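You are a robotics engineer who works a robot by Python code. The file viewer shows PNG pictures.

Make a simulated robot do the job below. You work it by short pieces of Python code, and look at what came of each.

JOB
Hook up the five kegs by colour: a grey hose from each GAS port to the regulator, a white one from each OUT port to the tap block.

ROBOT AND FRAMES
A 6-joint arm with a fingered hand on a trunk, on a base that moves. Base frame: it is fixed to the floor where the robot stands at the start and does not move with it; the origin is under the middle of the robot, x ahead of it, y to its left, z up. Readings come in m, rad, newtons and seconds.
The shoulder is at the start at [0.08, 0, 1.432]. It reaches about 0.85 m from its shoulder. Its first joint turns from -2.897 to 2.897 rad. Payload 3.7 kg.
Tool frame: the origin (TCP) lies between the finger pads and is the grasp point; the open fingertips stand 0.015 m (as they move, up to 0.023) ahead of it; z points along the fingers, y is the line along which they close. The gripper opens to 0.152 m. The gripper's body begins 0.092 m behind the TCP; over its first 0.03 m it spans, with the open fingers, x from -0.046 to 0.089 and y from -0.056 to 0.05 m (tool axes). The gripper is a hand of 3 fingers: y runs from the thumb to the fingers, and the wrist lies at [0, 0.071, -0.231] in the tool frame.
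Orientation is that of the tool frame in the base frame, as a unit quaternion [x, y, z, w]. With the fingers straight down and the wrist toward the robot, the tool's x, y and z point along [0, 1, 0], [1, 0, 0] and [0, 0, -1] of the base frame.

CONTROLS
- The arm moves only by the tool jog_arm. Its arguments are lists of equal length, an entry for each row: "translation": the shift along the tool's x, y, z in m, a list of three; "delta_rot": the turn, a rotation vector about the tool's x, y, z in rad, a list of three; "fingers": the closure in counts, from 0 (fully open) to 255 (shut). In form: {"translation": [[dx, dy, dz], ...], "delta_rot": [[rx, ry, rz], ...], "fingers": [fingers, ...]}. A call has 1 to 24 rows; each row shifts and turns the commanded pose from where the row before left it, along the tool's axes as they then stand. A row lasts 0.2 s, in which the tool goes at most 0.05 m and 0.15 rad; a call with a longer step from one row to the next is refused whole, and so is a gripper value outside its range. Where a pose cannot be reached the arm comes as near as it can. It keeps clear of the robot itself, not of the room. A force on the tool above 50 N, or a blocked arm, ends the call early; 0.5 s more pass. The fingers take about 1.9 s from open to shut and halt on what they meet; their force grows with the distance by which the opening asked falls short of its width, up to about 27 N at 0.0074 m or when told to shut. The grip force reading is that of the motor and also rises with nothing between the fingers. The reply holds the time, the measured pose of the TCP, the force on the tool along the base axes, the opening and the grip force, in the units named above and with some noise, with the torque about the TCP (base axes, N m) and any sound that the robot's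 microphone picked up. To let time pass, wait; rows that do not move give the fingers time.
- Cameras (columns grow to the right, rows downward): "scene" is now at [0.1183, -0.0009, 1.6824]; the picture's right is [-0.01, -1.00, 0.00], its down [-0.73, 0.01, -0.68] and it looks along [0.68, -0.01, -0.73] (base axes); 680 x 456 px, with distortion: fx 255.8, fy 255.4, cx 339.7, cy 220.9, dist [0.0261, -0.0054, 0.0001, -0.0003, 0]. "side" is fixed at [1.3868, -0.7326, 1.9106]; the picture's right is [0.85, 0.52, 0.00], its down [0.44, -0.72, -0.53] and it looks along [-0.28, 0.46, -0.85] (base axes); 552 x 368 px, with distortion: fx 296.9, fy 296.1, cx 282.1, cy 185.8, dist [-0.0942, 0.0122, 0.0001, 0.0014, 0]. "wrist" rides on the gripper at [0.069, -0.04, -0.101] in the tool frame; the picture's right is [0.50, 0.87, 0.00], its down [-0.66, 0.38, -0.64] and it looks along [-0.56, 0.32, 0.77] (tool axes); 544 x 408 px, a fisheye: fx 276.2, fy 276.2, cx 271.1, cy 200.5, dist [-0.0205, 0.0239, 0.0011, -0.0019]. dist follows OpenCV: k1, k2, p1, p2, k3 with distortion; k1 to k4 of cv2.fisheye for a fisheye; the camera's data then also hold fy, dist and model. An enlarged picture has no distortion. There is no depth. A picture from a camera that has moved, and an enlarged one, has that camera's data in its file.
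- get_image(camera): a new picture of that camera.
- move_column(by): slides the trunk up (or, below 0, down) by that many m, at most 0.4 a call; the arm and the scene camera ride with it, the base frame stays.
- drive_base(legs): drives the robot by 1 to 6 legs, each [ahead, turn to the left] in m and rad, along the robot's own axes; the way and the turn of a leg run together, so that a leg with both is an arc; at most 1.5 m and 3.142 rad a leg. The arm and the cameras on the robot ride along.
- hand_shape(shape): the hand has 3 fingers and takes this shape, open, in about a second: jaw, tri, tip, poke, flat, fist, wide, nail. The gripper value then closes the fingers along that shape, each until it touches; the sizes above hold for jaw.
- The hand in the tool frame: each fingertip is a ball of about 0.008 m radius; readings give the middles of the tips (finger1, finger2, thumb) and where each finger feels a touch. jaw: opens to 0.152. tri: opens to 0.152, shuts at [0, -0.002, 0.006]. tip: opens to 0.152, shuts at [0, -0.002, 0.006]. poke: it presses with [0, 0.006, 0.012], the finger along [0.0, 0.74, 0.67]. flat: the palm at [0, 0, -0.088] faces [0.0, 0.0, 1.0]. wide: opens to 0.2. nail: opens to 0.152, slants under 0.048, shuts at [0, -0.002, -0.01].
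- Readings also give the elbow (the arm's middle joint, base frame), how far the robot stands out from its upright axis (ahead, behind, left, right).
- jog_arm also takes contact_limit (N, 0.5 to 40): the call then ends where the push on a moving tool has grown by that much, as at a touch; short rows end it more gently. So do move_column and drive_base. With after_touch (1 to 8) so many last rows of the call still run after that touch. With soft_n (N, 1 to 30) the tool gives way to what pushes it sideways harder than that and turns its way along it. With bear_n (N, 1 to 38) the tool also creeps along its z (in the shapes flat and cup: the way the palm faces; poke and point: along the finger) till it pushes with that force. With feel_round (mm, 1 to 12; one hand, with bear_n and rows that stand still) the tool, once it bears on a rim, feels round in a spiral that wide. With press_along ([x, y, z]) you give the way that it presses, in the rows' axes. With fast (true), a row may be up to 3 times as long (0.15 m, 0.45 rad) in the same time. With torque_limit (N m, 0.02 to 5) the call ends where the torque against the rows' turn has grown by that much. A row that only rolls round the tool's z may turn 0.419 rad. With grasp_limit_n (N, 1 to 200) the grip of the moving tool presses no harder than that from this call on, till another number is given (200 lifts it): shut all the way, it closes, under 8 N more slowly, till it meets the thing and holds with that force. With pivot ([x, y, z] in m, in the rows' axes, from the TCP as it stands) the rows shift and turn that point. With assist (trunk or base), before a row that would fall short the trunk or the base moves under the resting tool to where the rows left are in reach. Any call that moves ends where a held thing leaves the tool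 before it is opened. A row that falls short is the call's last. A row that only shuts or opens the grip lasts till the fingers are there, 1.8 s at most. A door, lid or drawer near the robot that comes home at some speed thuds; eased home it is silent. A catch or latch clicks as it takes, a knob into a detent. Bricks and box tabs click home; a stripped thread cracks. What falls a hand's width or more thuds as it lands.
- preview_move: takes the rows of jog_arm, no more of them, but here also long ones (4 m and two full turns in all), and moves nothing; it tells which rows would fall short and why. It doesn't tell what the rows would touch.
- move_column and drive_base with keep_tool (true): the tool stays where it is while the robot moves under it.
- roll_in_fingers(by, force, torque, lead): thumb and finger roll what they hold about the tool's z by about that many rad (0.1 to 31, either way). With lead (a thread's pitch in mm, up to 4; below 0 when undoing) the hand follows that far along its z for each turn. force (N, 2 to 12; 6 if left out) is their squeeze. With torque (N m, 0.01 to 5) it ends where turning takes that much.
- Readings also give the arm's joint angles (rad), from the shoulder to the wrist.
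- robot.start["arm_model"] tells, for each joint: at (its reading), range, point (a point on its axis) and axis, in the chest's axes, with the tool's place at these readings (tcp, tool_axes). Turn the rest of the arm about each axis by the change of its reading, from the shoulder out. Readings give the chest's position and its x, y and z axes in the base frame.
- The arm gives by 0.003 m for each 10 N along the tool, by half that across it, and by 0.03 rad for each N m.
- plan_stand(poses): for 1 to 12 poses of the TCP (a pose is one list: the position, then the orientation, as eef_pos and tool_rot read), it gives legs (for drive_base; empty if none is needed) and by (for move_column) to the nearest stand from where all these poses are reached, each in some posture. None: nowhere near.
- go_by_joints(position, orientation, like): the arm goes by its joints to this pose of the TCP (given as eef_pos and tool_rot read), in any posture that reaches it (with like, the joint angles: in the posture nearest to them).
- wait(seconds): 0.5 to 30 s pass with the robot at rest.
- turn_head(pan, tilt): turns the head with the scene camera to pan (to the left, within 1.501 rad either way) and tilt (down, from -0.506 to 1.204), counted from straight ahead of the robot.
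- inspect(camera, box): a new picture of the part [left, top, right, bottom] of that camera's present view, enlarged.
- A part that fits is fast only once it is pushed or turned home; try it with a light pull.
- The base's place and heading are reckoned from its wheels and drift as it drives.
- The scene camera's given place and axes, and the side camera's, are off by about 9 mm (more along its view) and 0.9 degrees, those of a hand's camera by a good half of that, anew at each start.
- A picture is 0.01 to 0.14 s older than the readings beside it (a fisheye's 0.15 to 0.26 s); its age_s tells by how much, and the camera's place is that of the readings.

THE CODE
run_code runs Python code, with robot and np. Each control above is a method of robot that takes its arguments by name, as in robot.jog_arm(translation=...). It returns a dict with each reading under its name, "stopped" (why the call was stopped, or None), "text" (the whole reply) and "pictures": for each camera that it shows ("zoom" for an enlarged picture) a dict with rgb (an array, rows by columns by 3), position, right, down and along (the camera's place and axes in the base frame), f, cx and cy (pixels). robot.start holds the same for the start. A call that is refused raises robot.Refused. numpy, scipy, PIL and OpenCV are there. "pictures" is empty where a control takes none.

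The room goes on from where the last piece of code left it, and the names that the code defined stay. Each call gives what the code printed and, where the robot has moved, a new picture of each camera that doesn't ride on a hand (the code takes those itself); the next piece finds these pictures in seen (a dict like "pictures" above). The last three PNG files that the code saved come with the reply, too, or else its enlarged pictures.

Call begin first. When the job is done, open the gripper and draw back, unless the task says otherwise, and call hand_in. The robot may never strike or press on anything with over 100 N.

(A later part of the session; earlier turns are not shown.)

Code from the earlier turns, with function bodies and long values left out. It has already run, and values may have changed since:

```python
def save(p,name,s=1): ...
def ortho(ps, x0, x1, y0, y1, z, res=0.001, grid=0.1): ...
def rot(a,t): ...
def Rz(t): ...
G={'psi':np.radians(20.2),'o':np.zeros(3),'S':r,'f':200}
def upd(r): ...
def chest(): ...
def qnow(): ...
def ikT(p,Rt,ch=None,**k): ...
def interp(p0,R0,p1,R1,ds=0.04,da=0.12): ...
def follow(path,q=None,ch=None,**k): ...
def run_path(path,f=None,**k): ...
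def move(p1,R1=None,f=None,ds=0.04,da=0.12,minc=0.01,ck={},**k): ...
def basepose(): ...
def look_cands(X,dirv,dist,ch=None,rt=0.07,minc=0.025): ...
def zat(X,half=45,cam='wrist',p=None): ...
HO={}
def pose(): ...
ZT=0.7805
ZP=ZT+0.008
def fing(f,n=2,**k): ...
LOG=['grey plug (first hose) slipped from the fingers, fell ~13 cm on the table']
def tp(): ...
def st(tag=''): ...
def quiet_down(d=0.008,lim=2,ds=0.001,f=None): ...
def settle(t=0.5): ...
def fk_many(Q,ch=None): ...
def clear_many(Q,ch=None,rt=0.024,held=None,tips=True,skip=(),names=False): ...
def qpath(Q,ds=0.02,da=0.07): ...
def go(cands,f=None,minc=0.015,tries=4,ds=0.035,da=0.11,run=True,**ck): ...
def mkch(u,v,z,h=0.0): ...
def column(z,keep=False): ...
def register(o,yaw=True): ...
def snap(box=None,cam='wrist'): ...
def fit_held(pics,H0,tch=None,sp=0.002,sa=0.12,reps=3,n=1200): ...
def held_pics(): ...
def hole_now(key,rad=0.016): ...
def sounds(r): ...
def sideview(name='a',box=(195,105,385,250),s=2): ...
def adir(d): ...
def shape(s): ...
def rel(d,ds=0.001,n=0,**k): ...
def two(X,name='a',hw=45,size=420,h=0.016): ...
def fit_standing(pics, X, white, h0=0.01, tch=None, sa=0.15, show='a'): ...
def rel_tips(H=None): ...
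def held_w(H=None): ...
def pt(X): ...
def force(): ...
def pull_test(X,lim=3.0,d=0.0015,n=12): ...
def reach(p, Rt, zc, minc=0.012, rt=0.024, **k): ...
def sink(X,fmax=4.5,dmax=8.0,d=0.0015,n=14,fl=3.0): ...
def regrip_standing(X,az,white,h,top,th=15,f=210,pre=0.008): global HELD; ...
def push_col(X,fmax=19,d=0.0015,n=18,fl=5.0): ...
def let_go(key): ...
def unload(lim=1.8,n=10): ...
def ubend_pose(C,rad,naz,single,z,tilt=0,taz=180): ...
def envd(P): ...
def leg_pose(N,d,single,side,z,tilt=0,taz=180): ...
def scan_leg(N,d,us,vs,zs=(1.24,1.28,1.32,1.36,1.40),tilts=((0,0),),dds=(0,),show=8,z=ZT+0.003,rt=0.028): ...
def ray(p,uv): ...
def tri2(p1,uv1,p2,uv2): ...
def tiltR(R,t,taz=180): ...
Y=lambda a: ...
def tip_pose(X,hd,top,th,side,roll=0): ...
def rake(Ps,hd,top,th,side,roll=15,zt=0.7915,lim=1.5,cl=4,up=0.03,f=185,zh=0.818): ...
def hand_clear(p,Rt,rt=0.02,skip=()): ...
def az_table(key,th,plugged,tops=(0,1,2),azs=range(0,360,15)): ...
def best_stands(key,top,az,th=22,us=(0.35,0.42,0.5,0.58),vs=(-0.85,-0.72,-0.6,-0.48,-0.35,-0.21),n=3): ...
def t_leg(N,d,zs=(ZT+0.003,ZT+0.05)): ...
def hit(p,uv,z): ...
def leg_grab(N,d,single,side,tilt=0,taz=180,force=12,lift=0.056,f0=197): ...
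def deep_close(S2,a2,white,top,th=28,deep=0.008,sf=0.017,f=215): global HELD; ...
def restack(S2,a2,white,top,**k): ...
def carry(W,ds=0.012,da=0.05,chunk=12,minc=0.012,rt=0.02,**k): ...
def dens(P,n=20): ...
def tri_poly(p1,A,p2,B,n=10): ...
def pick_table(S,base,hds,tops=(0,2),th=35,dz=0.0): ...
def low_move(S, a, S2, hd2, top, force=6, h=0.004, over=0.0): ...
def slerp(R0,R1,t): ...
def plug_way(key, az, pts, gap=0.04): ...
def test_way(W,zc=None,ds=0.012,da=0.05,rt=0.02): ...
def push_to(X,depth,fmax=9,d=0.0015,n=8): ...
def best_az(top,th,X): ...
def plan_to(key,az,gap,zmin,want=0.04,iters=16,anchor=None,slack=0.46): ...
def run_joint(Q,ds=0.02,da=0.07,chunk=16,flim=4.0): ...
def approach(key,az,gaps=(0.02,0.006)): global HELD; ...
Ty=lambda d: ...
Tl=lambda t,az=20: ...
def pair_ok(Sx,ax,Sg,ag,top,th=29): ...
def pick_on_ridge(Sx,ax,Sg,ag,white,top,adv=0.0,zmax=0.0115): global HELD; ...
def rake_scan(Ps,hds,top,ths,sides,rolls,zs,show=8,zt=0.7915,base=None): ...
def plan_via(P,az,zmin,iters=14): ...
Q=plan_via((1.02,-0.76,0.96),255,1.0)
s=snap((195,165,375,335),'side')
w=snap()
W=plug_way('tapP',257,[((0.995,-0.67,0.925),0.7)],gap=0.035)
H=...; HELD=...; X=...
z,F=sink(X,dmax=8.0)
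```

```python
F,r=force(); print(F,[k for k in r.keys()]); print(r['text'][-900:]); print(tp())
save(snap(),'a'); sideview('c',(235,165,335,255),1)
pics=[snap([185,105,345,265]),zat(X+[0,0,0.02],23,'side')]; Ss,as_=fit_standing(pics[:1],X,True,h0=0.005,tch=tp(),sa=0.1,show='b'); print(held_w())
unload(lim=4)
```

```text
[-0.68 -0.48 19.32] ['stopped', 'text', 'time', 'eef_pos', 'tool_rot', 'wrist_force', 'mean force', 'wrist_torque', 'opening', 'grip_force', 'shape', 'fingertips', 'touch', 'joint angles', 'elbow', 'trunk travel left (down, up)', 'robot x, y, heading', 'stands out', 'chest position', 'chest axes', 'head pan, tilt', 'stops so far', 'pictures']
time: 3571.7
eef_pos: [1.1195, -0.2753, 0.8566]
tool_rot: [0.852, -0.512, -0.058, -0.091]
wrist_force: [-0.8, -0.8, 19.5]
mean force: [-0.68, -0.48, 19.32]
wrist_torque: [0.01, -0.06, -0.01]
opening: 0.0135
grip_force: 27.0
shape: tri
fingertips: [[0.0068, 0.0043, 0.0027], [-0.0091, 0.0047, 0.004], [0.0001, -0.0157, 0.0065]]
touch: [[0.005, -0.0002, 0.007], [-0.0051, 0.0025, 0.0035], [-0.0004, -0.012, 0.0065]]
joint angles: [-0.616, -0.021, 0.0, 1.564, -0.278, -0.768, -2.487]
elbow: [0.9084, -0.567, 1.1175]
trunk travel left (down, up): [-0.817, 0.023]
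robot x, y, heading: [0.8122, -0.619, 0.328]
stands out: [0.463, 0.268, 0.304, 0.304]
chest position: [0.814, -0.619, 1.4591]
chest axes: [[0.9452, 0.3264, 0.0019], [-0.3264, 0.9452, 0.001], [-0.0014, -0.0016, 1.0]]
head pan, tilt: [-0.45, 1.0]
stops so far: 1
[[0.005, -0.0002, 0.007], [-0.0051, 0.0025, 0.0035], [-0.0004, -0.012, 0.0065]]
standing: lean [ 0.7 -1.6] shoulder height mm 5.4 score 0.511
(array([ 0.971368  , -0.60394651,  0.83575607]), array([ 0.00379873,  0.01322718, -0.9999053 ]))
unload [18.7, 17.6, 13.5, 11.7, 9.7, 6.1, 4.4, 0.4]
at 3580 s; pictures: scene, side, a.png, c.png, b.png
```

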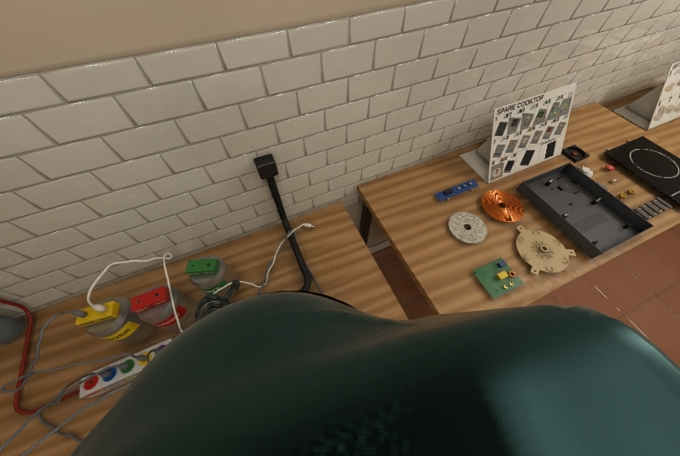

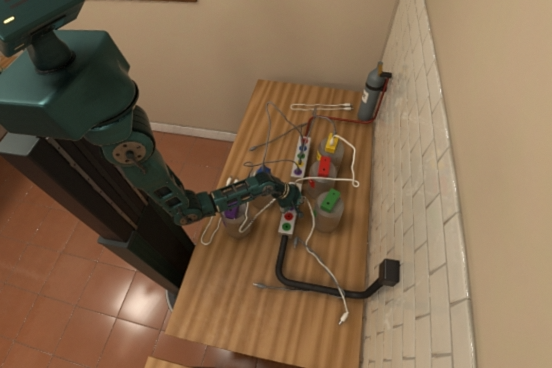

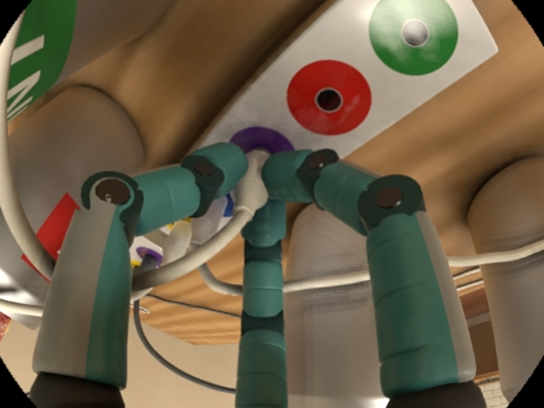

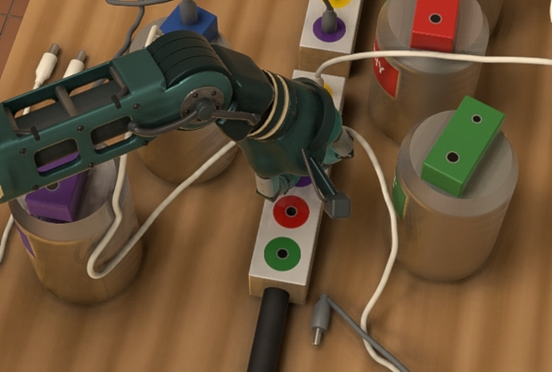

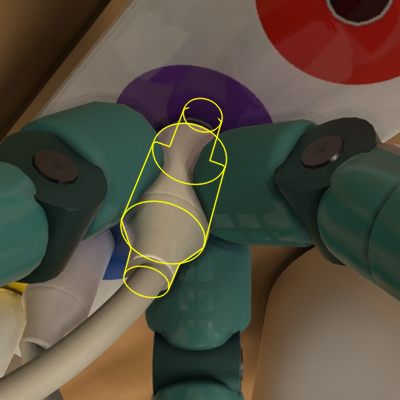

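```python
az=best_az(0,12,X)
ok=regrip_standing(X,az,True,0.0054,0,th=12,f=215,pre=0)
if ok: print(pt(X)); sn=push_col(X,fmax=19); st(); two(X,'a')
```

```text
az 250 turn 1.3
regrip 3 (0.0193, 'kegB', 'f2k1', 0) [-0.62 -0.01  1.53 -0.32 -0.74 -2.45]
moved z 0.8545 tipz [0.8438 0.8511 0.8507] r [0.0207 0.0208 0.0195] tz [0.0067 0.0056 0.0059] [False, False, False] chord None 0.0229 0.1 [-0.1, -0.8, 1.0]
standing: lean [ 3.  -0.2] shoulder height mm 8.3 score 0.558
off [2.6 1.5 4. ]
7N z 0.8575 tipz [0.85   0.8525 0.8535] r [0.0091 0.0164 0.0151] tz [0.0058 0.0067 0.0057] [True, True, True] chord 14.9 0.0122 4.7 [0.2, -0.7, 0.2]
shut z 0.8576 tipz [0.8508 0.854  0.8523] r [0.0087 0.0146 0.0141] tz [0.0052 0.0053 0.0067] [True, True, True] chord 14.7 0.0121 22.9 [-0.5, -2.0, 0.3]
tips (behind shoulder, left, up) mm [[12.1, 0.2, 10.7], [14.8, -13.1, -5.4], [14.4, 12.2, -4.2]]
[ 0.4  0.  -6.8]
['heard: snap']
[(-6.3, 0.6, 1.5), (-7.9, 2.8, 0.9), (-7.7, 4.2, 0.3), (-7.7, 6.7, 0.3), (-9.0, 7.9, 0.6), (-9.8, 9.4, 1.2), (-9.5, 11.4, 1.1), (-10.3, 12.3, 1.1), (-10.8, 14.6, 1.4), (-15.6, 10.8, 1.6, 'SNAP'), (-15.4, 13.2, 0.3)]
 z 0.8489 tipz [0.8434 0.845  0.8452] r [0.0081 0.0154 0.0134] tz [0.0039 0.0056 0.0053] [True, True, True] chord 15.6 0.0127 26.9 [0.1, 0.0, 13.1]
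at 3603 s; pictures: scene, side, b.png, a.png
```

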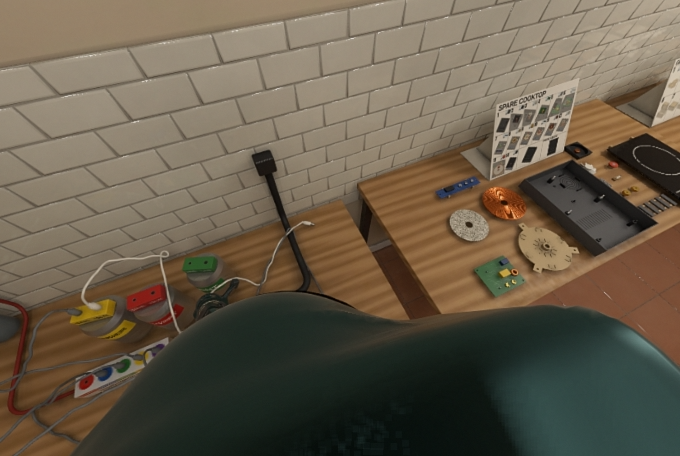

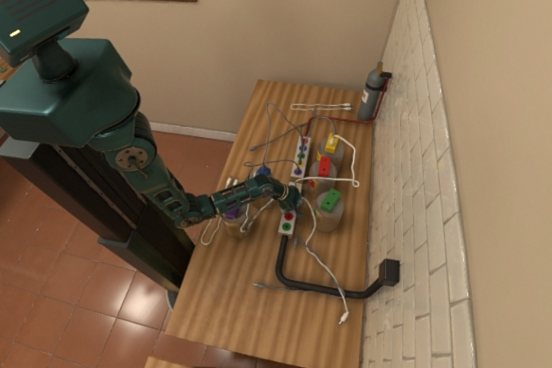

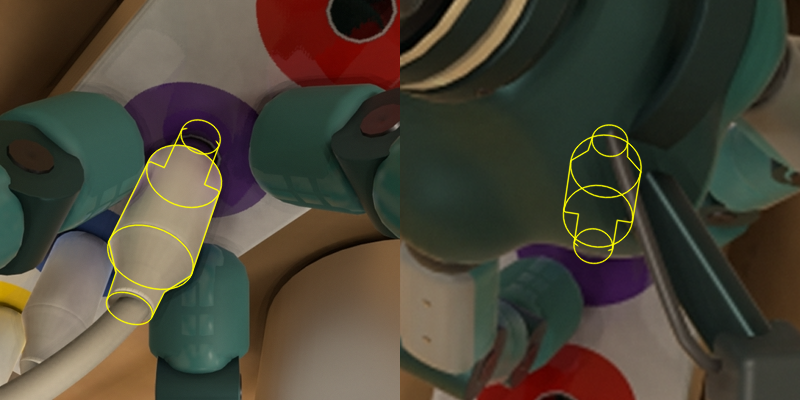

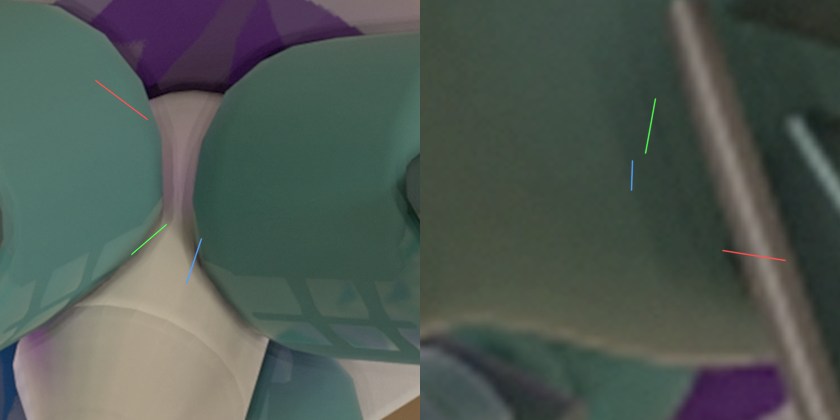

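```python
pull_test(X,lim=1.2,n=14); let_go('tapP'); column(1.48)
r=rel([0,-0.01,0.05],0.006,contact_limit=3); settle(); st(); save(snap(),'b'); sideview('a',(235,185,375,335),1)
```

```text
pull [(-15.1, 9.4), (-15.0, 8.0), (-14.3, 3.5), (-14.0, 2.0), (-14.2, 0.6), (-13.7, 0.2), (-14.5, -0.1), (-14.5, -1.1), (-12.6, -3.3)]
214 z 0.8575 tipz [0.8465 0.8536 0.8537] r [0.0202 0.0215 0.0228] tz [0.0071 0.0061 0.0061] [False, False, False] chord None 0.025 0.0 [-0.8, -0.9, -2.9]
off z 0.8952 tipz [0.8835 0.8908 0.8908] r [0.0244 0.0239 0.0253] tz [0.007  0.0071 0.0072] [False, False, False] chord None 0.0307 0.0 [-0.9, -0.6, -2.0]
 z 0.9635 tipz [0.9517 0.961  0.9596] r [0.0244 0.0262 0.0243] tz [0.007  0.0053 0.0065] [False, False, False] chord None 0.0303 0.1 [-0.4, 0.7, -0.1]
at 3624 s; pictures: scene, side, b.png, a.png
```

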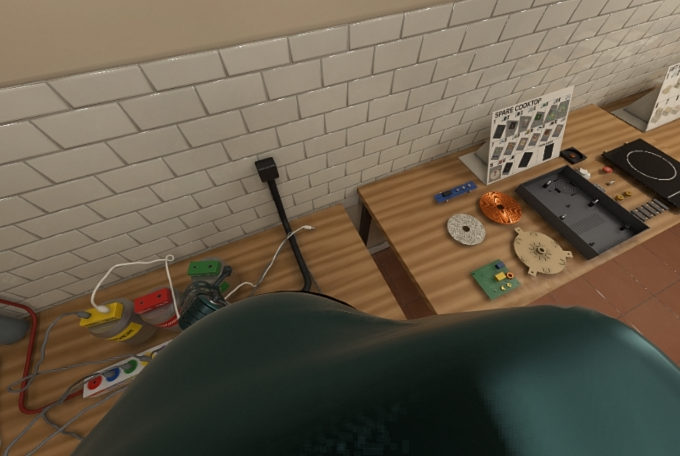

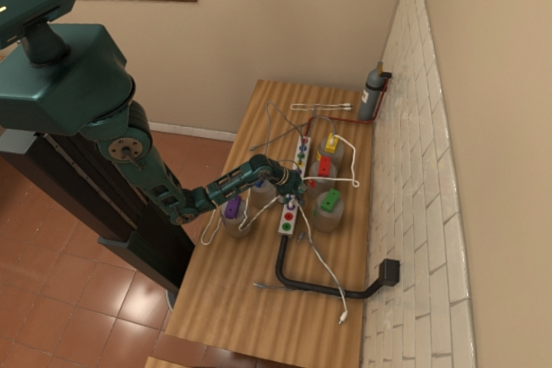

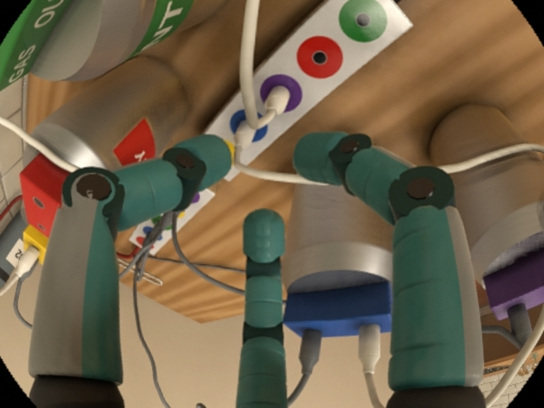

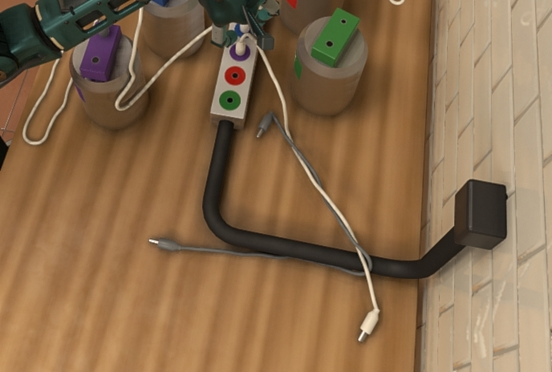

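```python
p,Rt=pose(); move(p+[0.02,-0.03,0.07],Rt,minc=0.005,ds=0.012,contact_limit=4)
G['canopy']=True; c=look_cands(np.array([1.11,-0.84,0.80]),(0.1,-0.1,-1),0.28); Q=go(c,rt=0.03,run=False,zmin=1.08); print(fk_many(Q)[0][::80].round(2),Q[:,1].min().round(2)); run_path(qpath(Q,0.03,0.1)); fing(0); settle()
w=snap(); G['w1']=w; save(ortho([w],0.95,1.28,-1.05,-0.62,0.81,0.0005,0.05),'a'); save(w,'b'); s=snap((280,225,360,305),'side'); G['s1']=s; save(s,'c')
```

```text
[[ 0.99 -0.65  1.03]
 [ 1.08 -0.72  1.14]
 [ 1.1  -0.78  1.17]
 [ 1.1  -0.8   1.16]
 [ 1.13 -0.83  1.12]] 0.03
at 3641 s; pictures: scene, side, a.png, b.png, c.png
```

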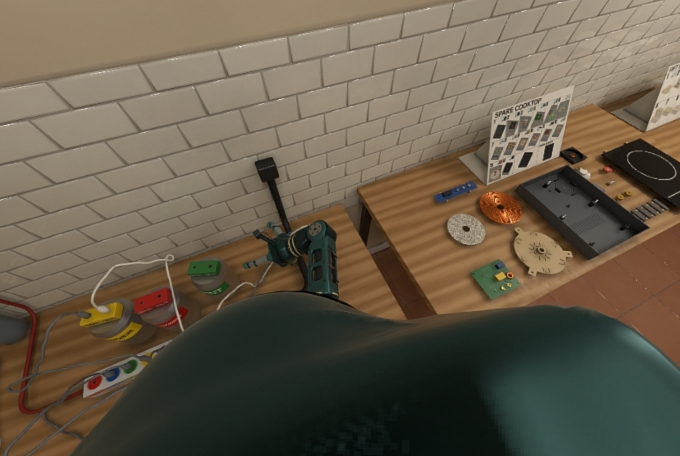

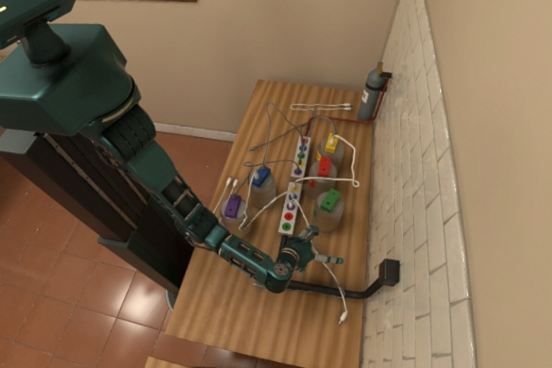

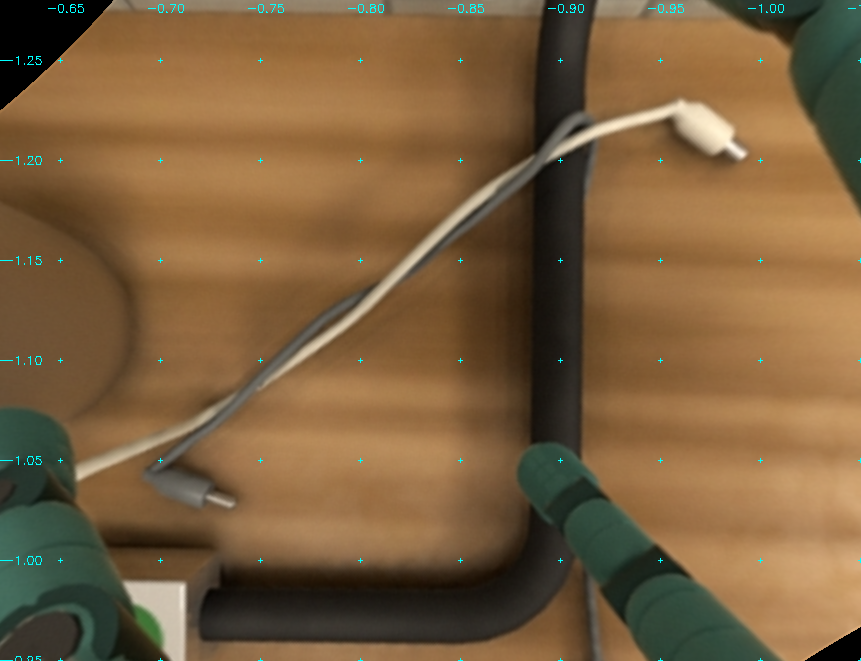

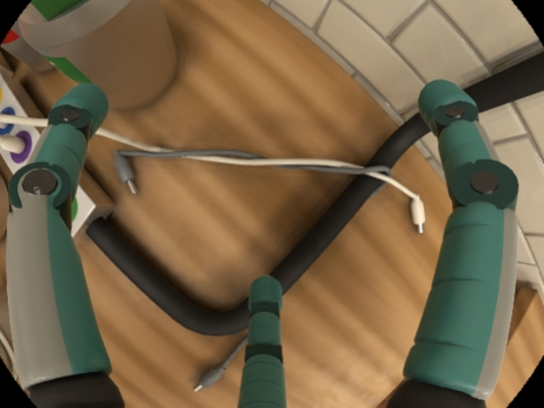

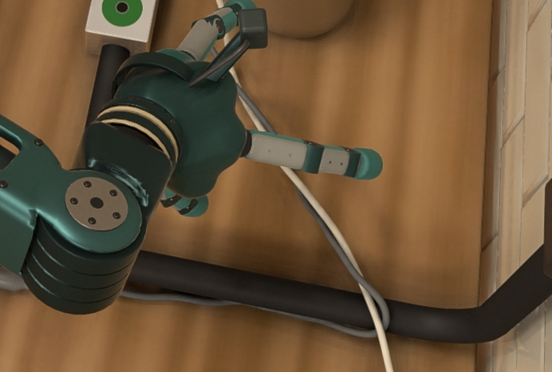

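```python
G['canopy']=False
PC=[(0.945,-0.903),(0.95,-0.955),(1.02,-0.975),(1.10,-0.978),(1.135,-0.975)]
for top in (0,2): print('top',top); o=rake_scan(PC,(0,20,40),top,(50,60),(1,-1),(22,30),(1.32,1.36,1.40),show=3)
g=np.array([[u,v,0.9] for u in np.arange(0.4,1.3,0.1) for v in np.arange(-1.2,-1.61,-0.1)]); print(envd(g)['table2'].reshape(9,-1).round(2))
r=upd(robot.turn_head(pan=-1.1,tilt=1.1)); sc=snap(cam='scene'); save(sc,'a'); save(ortho([sc],0.3,1.35,-1.9,-1.0,ZT,0.0015,0.1),'b')
```

```text
top 0
(0.7, 0, 60, 1, 22, 1.4, 0.33, 0.012, [-18.0, 18.0, 11.0], [0.3, -0.2, 1.8, 0.2, -1.6, 0.6])
(0.62, 0, 60, 1, 30, 1.4, 0.38, 0.01, [-18.0, 20.0, 8.0], [0.1, -0.2, 1.8, 0.1, -1.5, 0.8])
(0.6, 20, 50, 1, 22, 1.4, 0.34, 0.009, [-26.0, 9.0, 8.0], [0.5, -0.2, 1.8, 0.3, -1.6, -0.1])
top 2
(0.52, 40, 50, 1, 22, 1.32, 0.35, 0.005, [-27.0, -0.0, 8.0], [0.9, -0.3, 1.8, 1.4, -1.5, 1.1])
(0.5, 40, 50, 1, 22, 1.36, 0.28, 0.005, [-27.0, -0.0, 8.0], [0.9, -0.2, 1.6, 1.4, -1.5, 1.0])
(0.48, 40, 50, 1, 30, 1.36, 0.34, 0.005, [-28.0, 0.0, 5.0], [0.9, -0.3, 1.6, 1.4, -1.5, 0.8])
[[0.24 0.22 0.22 0.22 0.22]
 [0.15 0.13 0.13 0.13 0.13]
 [0.09 0.04 0.04 0.04 0.04]
 [0.09 0.04 0.04 0.04 0.04]
 [0.09 0.04 0.04 0.04 0.04]
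 [0.09 0.04 0.04 0.04 0.04]
 [0.09 0.04 0.04 0.04 0.04]
 [0.09 0.04 0.04 0.04 0.04]
 [0.09 0.04 0.04 0.04 0.04]]
at 3642 s; pictures: scene, side, a.png, b.png
```

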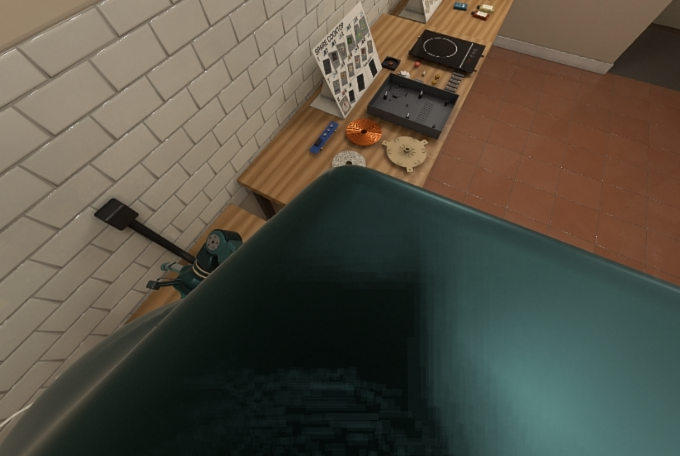

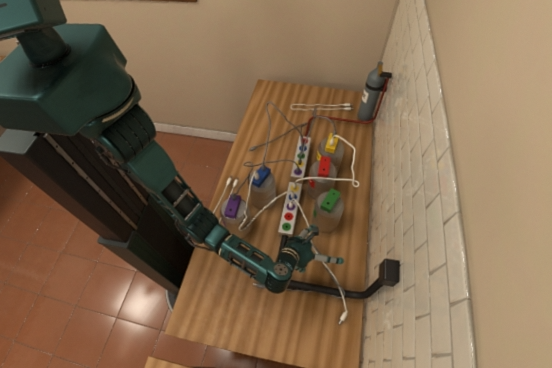

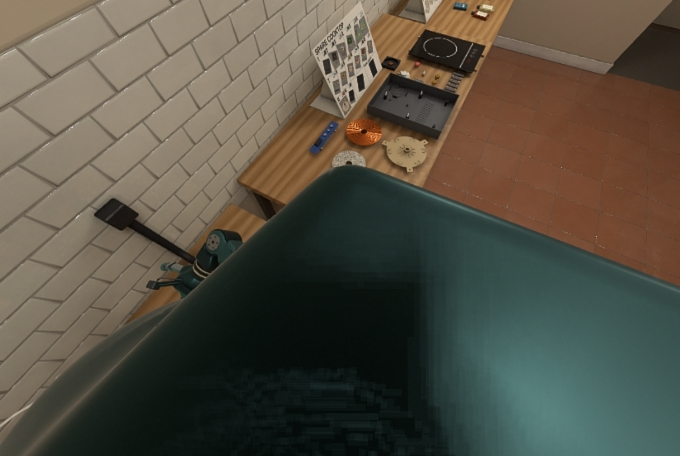

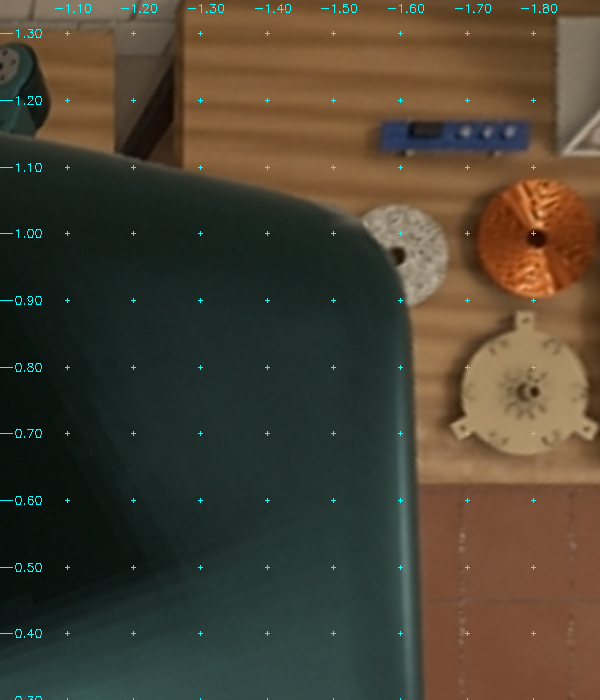

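```python
upd(robot.turn_head(pan=-0.45,tilt=1.0))
G['top']=0; fing(185); p,Rt,i=tip_pose([0.945,-0.903,0.87],12,0,55,1,22); G['canopy']=True
reach(p,Rt,1.40,rt=0.03,zmin=1.0); G['canopy']=False
ok=rake(PC,12,0,55,1,roll=22,zh=0.825,up=0.05)
if not ok: rel([0,0,0.04],0.008)
rel([0,0,0.04],0.012); fing(0); settle(); w=snap(); save(ortho([w],0.85,1.30,-1.15,-0.75,ZP,0.0006,0.05),'a'); sideview('b',(235,205,375,335),1)
```

```text
posture [[0.42, -0.23, 2.12, 0.29, -1.86, 0.31]]
Traceback (most recent call last):
  File "code477", line 3, in <module>
    reach(p,Rt,1.40,rt=0.03,zmin=1.0); G['canopy']=False
    ~~~~~^^^^^^^^^^^^^^^^^^^^^^^^^^^^
  File "code167", line 9, in reach
    if cl<0.002: raise Exception('column way bad %s'%cl)
                 ^^^^^^^^^^^^^^^^^^^^^^^^^^^^^^^^^^^^^^^
Exception: column way bad -0.0209
at 3650 s; pictures: scene, side
```

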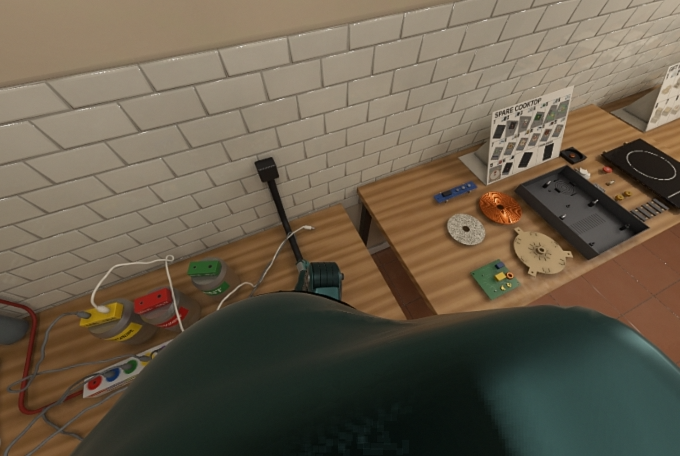

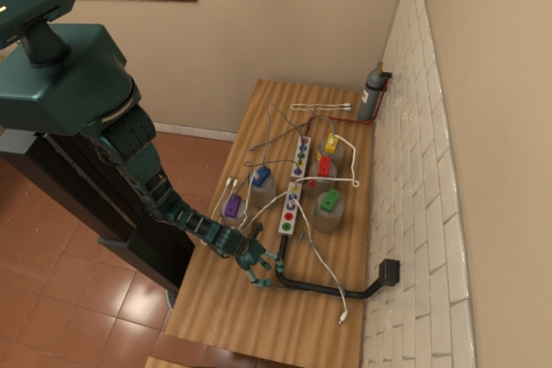

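```python
c_,C_=chest(); ch=(np.array([c_[0],c_[1],1.40]),C_); print(clear_many(qnow()[None],ch,rt=0.03,names=True)); G['canopy']=False; cl=clear_many(qnow()[None],ch,rt=0.03,names=True); print(cl)
if cl[0]>0.01:
    column(1.40); settle()
    ok=rake(PC,15,0,55,1,roll=22,zh=0.825,up=0.05)
    if not ok: rel([0,0,0.04],0.008)
    rel([0,0,0.04],0.012); fing(0); settle(); w=snap(); save(ortho([w],0.85,1.30,-1.15,-0.75,ZP,0.0006,0.05),'a'); sideview('b',(235,205,375,335),1)
```

```text
(-0.0211, 'cW3', 'cam', 0)
(0.0259, 'self', 'elbow', 0)
down z 0.8119 tipz [0.8228 0.8087 0.7899] r [0.028  0.0289 0.0294] tz [0.0055 0.0064 0.006 ] [False, False, False] chord None 0.0418 0.0 [0.3, 0.0, 0.2]
pushed z 0.8128 tipz [0.8238 0.8097 0.7909] r [0.028  0.0289 0.0294] tz [0.0055 0.0064 0.006 ] [False, False, False] chord None 0.0414 0.1 [0.1, -0.4, 0.1]
at 3677 s; pictures: scene, side, a.png, b.png
```

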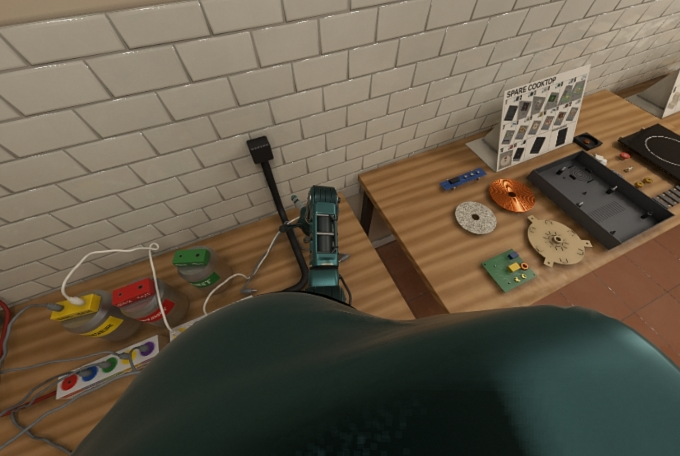

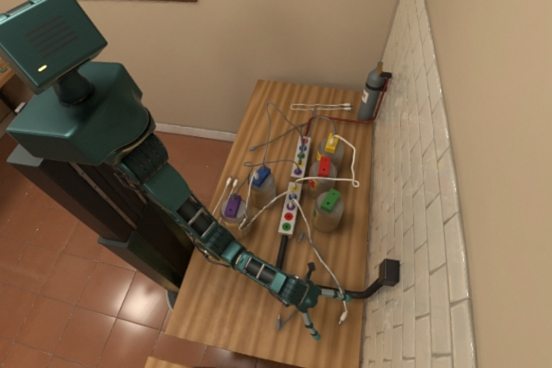

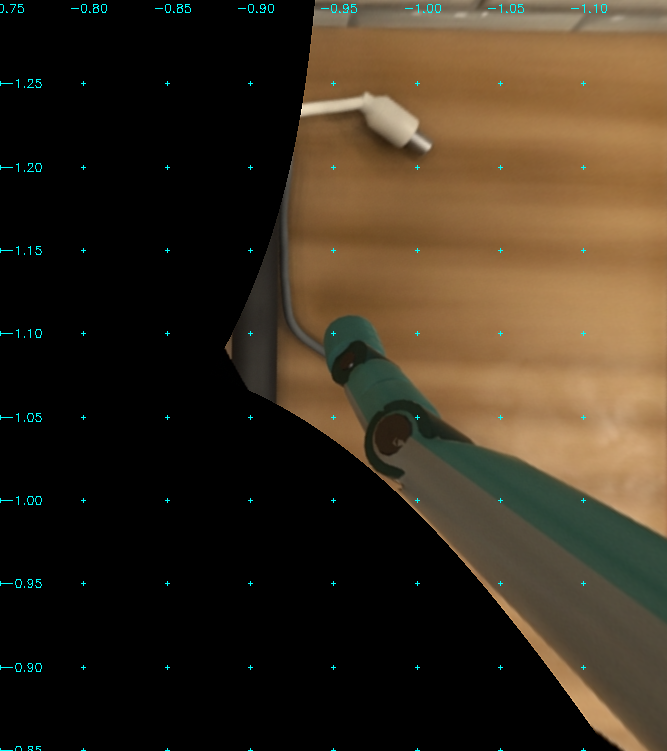

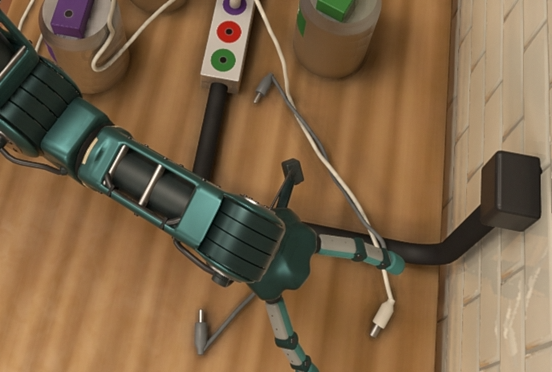

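```python
N=np.array([1.065,-0.972,0]); b=basepose()
res=scan_leg(N,230,[b[0]],[b[1]],zs=(1.32,1.36,1.40,1.44),tilts=((0,0),),show=6)
for single in (0,1,2):
    p,Rt=leg_pose(N,230,single,-1,0.79); row=[]
    for P,dz,tilt in (((1.05,-1.0,1.05),10,10),((0.88,-1.12,1.15),20,25),((0.76,-1.30,1.22),20,40),((0.70,-1.45,1.28),20,55)):
        R1=rot(adir(275+90),np.radians(-tilt))@Rz(np.radians(dz))@Rt; q=[q for q in ikT(np.array(P),R1,mkch(b[0],b[1],1.48),lim=False) if q[4]<0]; row.append(q[0].round(2).tolist() if q else None)
    print(single,row)
```

```text
(0.8, 1, -1, 0, 0, 0, np.float64(0.5695906400017693), np.float64(-0.8398948867297451), 1.44, 0.32, (0.0358, 'black', 'f2k1'), [0.42, 0.34, 0.91, 0.66, -0.82, 2.02])
(0.8, 0, -1, 0, 0, 0, np.float64(0.5695906400017693), np.float64(-0.8398948867297451), 1.36, 0.31, (0.0358, 'black', 'f1k1'), [0.15, 0.43, 1.08, -0.7, -1.54, -1.51])
(0.68, 2, 1, 0, 0, 0, np.float64(0.5695906400017693), np.float64(-0.8398948867297451), 1.44, 0.33, (0.0151, 'black', 'f2k1'), [0.23, 0.28, 1.0, -0.47, -0.69, -2.4])
(0.55, 0, 1, 0, 0, 0, np.float64(0.5695906400017693), np.float64(-0.8398948867297451), 1.36, 0.17, (0.0151, 'black', 'tk1'), [0.46, 0.49, 0.98, 0.67, -1.67, 1.28])
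0 [[0.13, 0.36, 1.7, -0.89, -1.78, -2.02], [0.52, 0.06, 2.43, -0.79, -1.57, -2.69], [1.25, 0.19, 2.37, -0.19, -1.17, -3.09], [1.51, 0.45, 1.94, 0.12, -0.74, 2.99]]
1 [[0.43, 0.3, 1.87, 0.42, -1.66, 2.28], [0.93, 0.28, 2.38, 0.62, -2.25, 1.88], [1.45, 0.53, 2.15, 0.74, -2.26, 1.39], [1.62, 0.77, 1.71, 0.67, -1.96, 0.98]]
2 [[0.33, 0.62, 1.32, -0.0, -2.55, 0.25], [0.62, 0.42, 2.09, -1.21, -2.66, -1.19], [1.11, 0.55, 2.07, -0.99, -2.26, -1.33], [1.35, 0.74, 1.74, -0.73, -1.86, -1.13]]
at 3677 s; pictures: none, as the robot has not moved
```

```python
fing(197); rel([0,0,0.03],0.012); shape('nail'); fing(197)
p,Rt=leg_pose(N,230,0,-1,0.845); reach(p,Rt,1.36,rt=0.03,zmin=0.95); fing(150); settle()
w=snap(); save(ortho([w],0.95,1.20,-1.12,-0.87,ZT+0.003,0.0004,0.05),'a')
```

```text
posture [[0.18, 0.41, 1.36, -0.71, -1.73, -1.68]]
at 3694 s; pictures: scene, side, a.png
```

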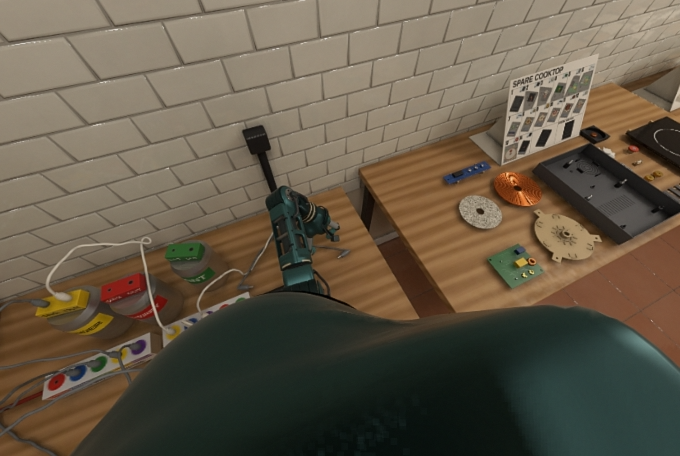

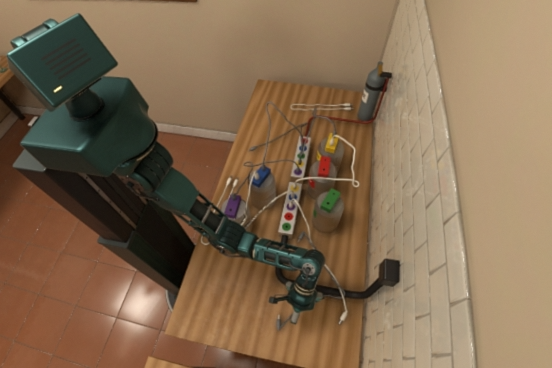

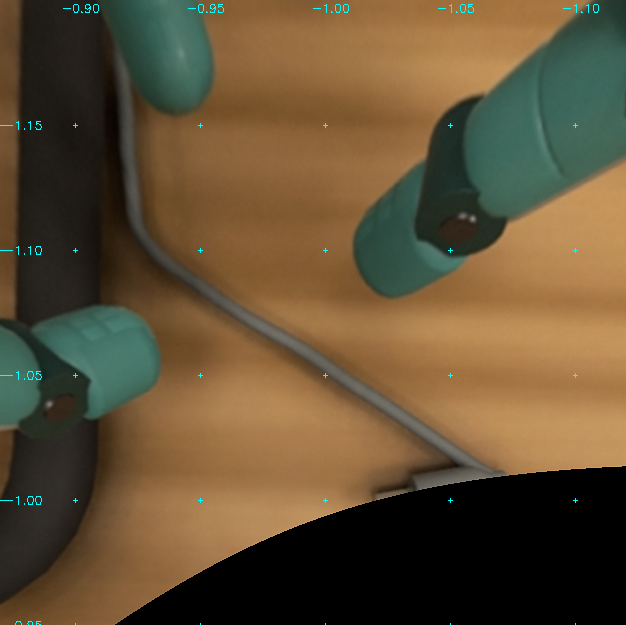

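```python
def leg_grab2(N,d,single,side,z0=ZT,force=12,lift=0.04,f0=203):
    p,Rt=leg_pose(N,d,single,side,z0+0.018); fing(f0)
    move(p,Rt,minc=0.001,ds=0.008,ck={'rt':0.026,'tips':False,'skip':('table',)},contact_limit=4); settle()
    quiet_down(0.024,3.0,0.002); st('down'); a=snap([150,60,390,300])
    fing(255,6,grasp_limit_n=force,bear_n=3); st('shut')
    rel([0,0,lift],0.008,n=2); st('lifted'); save(np.hstack([a['rgb'],snap([150,60,390,300])['rgb']]),'a')
leg_grab2(np.array([1.072,-0.968,0]),238,0,-1); sideview('b',(235,205,375,335),1)
```

```text
down z 0.7783 tipz [0.7882 0.7878 0.7882] r [0.0247 0.0245 0.0235] tz [-0.0099 -0.0095 -0.0099] [True, False, False] chord None 0.0312 0.0 [-0.3, -0.1, 0.6]
shut z 0.7789 tipz [0.7882 0.7876 0.7892] r [0.012  0.0123 0.0104] tz [-0.0093 -0.0087 -0.0103] [True, True, False] chord None 0.0025 12.5 [-1.6, 0.0, 6.0]
lifted z 0.8175 tipz [0.8264 0.8262 0.8278] r [0.0103 0.0123 0.0104] tz [-0.0089 -0.0087 -0.0103] [False, False, False] chord None 0.0023 12.2 [0.2, 0.8, 0.2]
at 3705 s; pictures: scene, side, a.png, b.png
```

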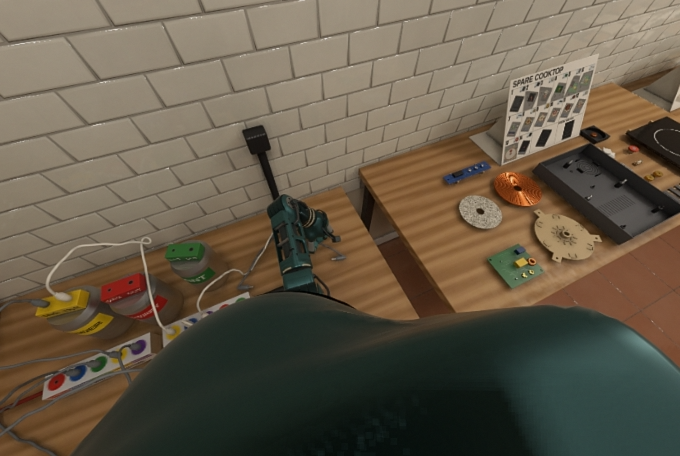

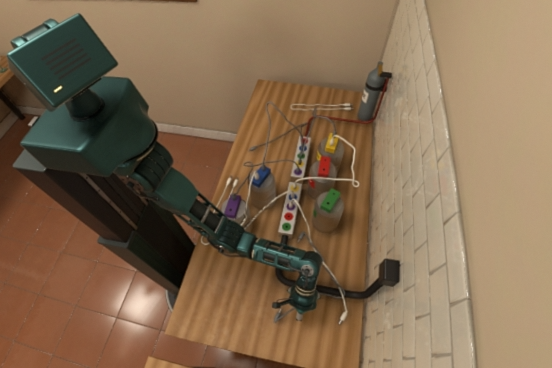

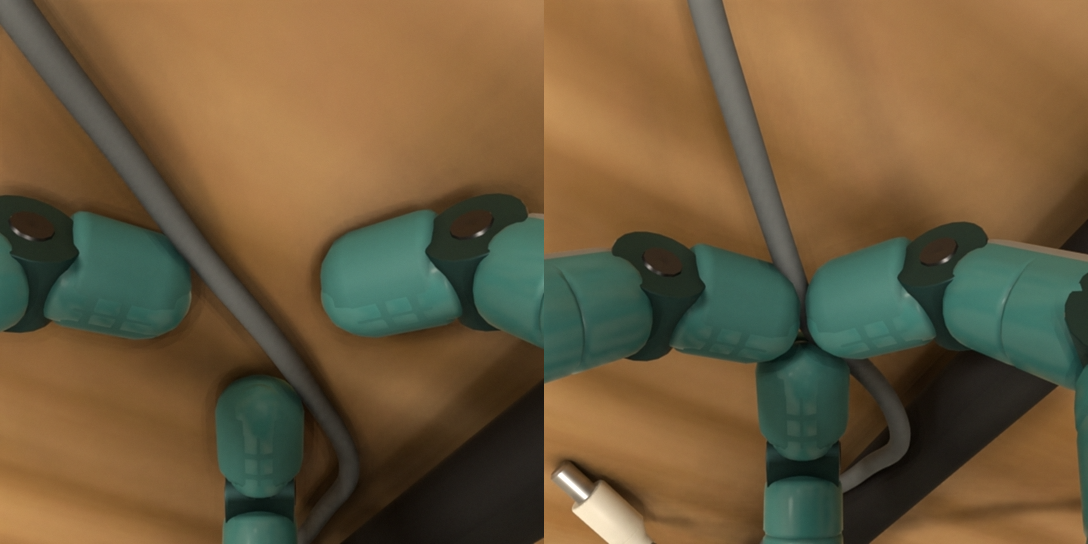

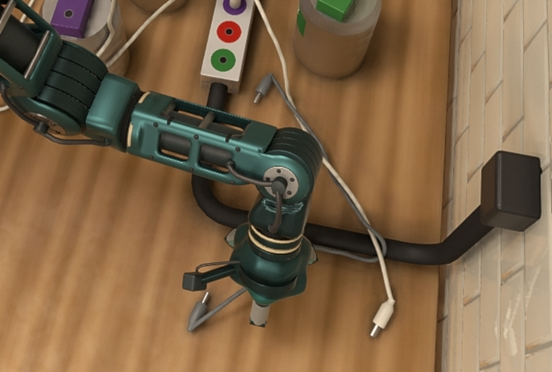

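```python
rel([0.02,-0.01,0.02],0.01); column(1.48); settle(); st(); RN=pose()[1].copy()
def pull_to(W,ds=0.012,flim=2.5,chunk=6):
    p,Rt=pose(); path=[]
    for p1,R1 in W: path+=interp(p,Rt,np.array(p1,float),R1,ds,0.05); p,Rt=np.array(p1,float),R1
    qs,wv=follow(path,rt=0.012)
    if qs is None or wv[0]<0.008 or min(q[1] for q in qs)<-0.32: raise Exception('bad %s'%(wv,))
    log=[]
    for i in range(0,len(path),chunk):
        r=run_path(path[i:i+chunk]); F=np.array(r['wrist_force']); log.append((round(float(np.linalg.norm(pose()[0]-HO['tapP']-[0,0,0.04])),2),round(float(np.linalg.norm(F)),1),r['opening'])+tuple(sounds(r)))
        if r['stopped'] or np.linalg.norm(F)>flim: print('!!',F); break
    print(log,qnow().round(2))
TN=lambda dz,t,az=275: rot(adir(az+90),np.radians(-t))@Rz(np.radians(dz))@RN
pull_to([((1.05,-1.04,1.03),TN(0,10)),((0.92,-1.16,1.10),TN(-5,25))]); settle(1.0)
sideview('a',(205,185,385,368),1); save(snap(),'b')
```

```text
z 0.9563 tipz [0.9652 0.9657 0.9666] r [0.0103 0.0103 0.0104] tz [-0.0089 -0.0094 -0.0103] [False, False, False] chord None 0.0019 12.1 [-0.1, 0.6, -1.1]
[(0.45, 0.7, 0.0017), (0.49, 1.3, 0.0017), (0.54, 0.4, 0.0017), (0.6, 0.8, 0.0017), (0.61, 0.7, 0.0017)] [ 0.56  0.14  2.09 -0.93 -1.5  -2.27]
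at 3717 s; pictures: scene, side, a.png, b.png
```

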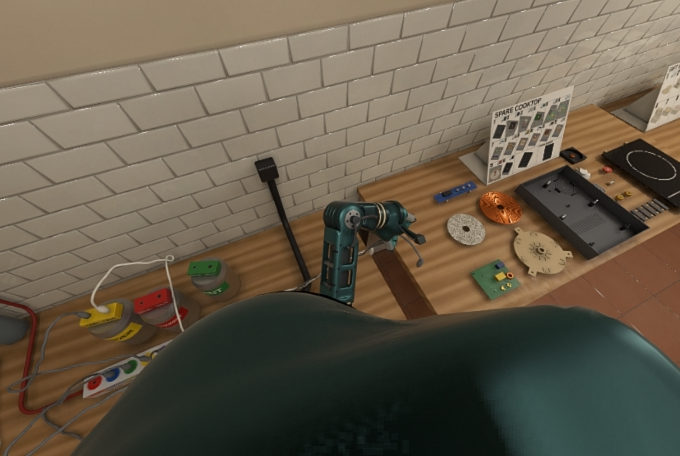

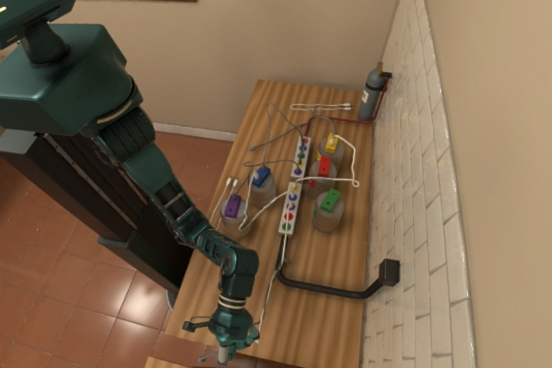

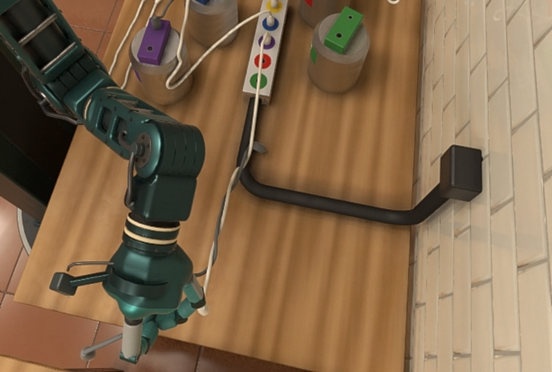

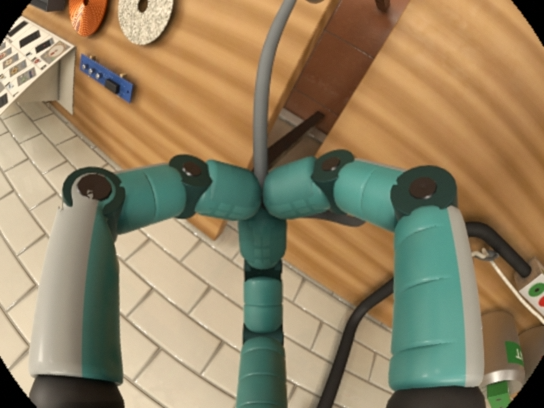

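```python
pull_to([((0.81,-1.29,1.14),TN(-10,38))],ds=0.01,chunk=4); settle(1.0); a=snap((165,185,345,368),'side'); sc=snap(cam='scene'); save(a,'a'); save(snap(),'b')
```

```text
[(0.64, 1.4, 0.0017), (0.67, 1.5, 0.0017), (0.7, 1.4, 0.0016), (0.74, 1.8, 0.0016), (0.76, 2.1, 0.0016)] [ 1.03  0.12  2.12 -0.75 -1.09 -2.38]
at 3725 s; pictures: scene, side, a.png, b.png
```

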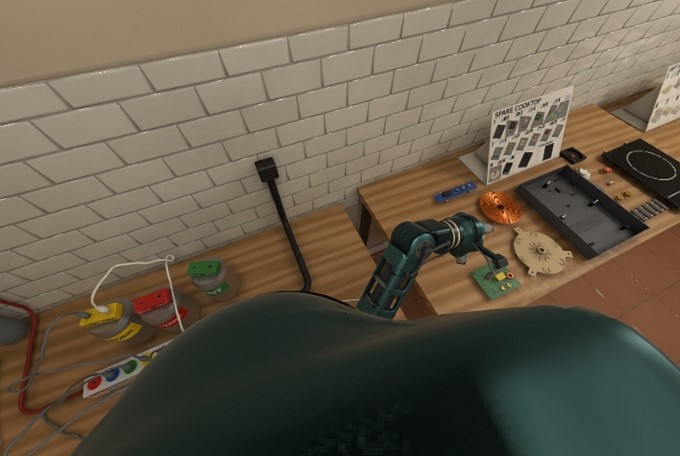

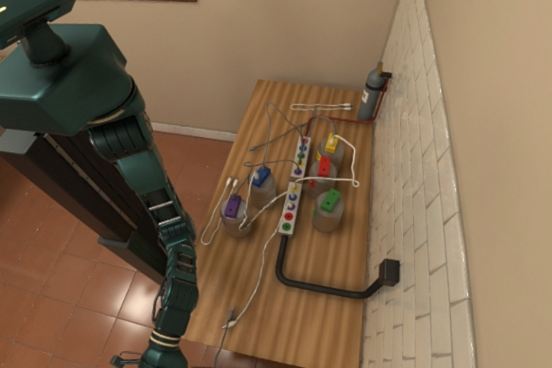

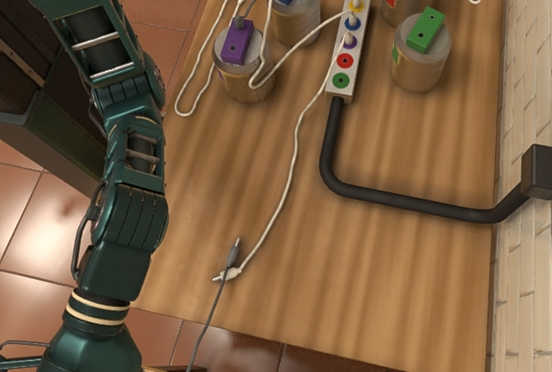

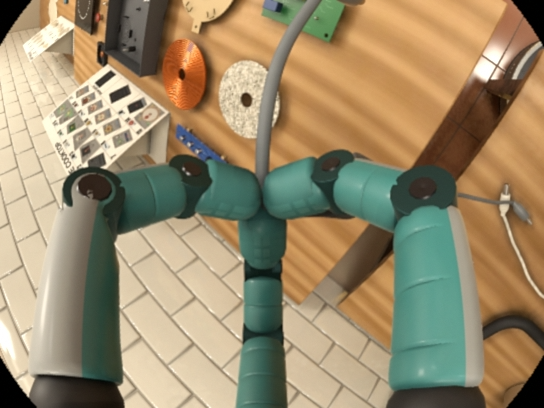

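```python
LOG.append('white W4 far plug came down on the table (up to ~15 cm, not seen) when the grey hose was drawn off it')
pull_to([((0.90,-1.22,1.26),TN(-10,45)),((1.02,-1.16,1.33),TN(-10,50,300))],ds=0.014,flim=3.5); settle(1.5)
b=basepose()
for S in [(0.82,-1.09),(0.875,-1.06),(0.78,-1.02)]:
    print(S); pick_table(S,b,range(180,290,15),tops=(0,),th=32)
s=snap((195,205,385,368),'side'); save(s,'a')
```

```text
[(0.74, 1.0, 0.0016), (0.73, 0.5, 0.0016), (0.72, 1.8, 0.0016), (0.72, 1.6, 0.0016)] [ 0.39  0.54  2.26 -1.12 -1.55 -2.29]
(0.82, -1.09)
top 0 180:0.11@1.36 195:0.08@1.40 210:0.13@1.24 225:0.24@1.24 240:0.35@1.24 255:- 270:- 285:-
(0.875, -1.06)
top 0 180:0.13@1.32 195:0.09@1.36 210:0.09@1.20 225:0.18@1.20 240:0.28@1.24 255:0.34@1.24 270:- 285:-
(0.78, -1.02)
top 0 180:0.21@1.40 195:0.21@1.44 210:0.17@1.48 225:0.16@1.48 240:0.10@1.48 255:- 270:- 285:-
at 3735 s; pictures: scene, side, a.png
```

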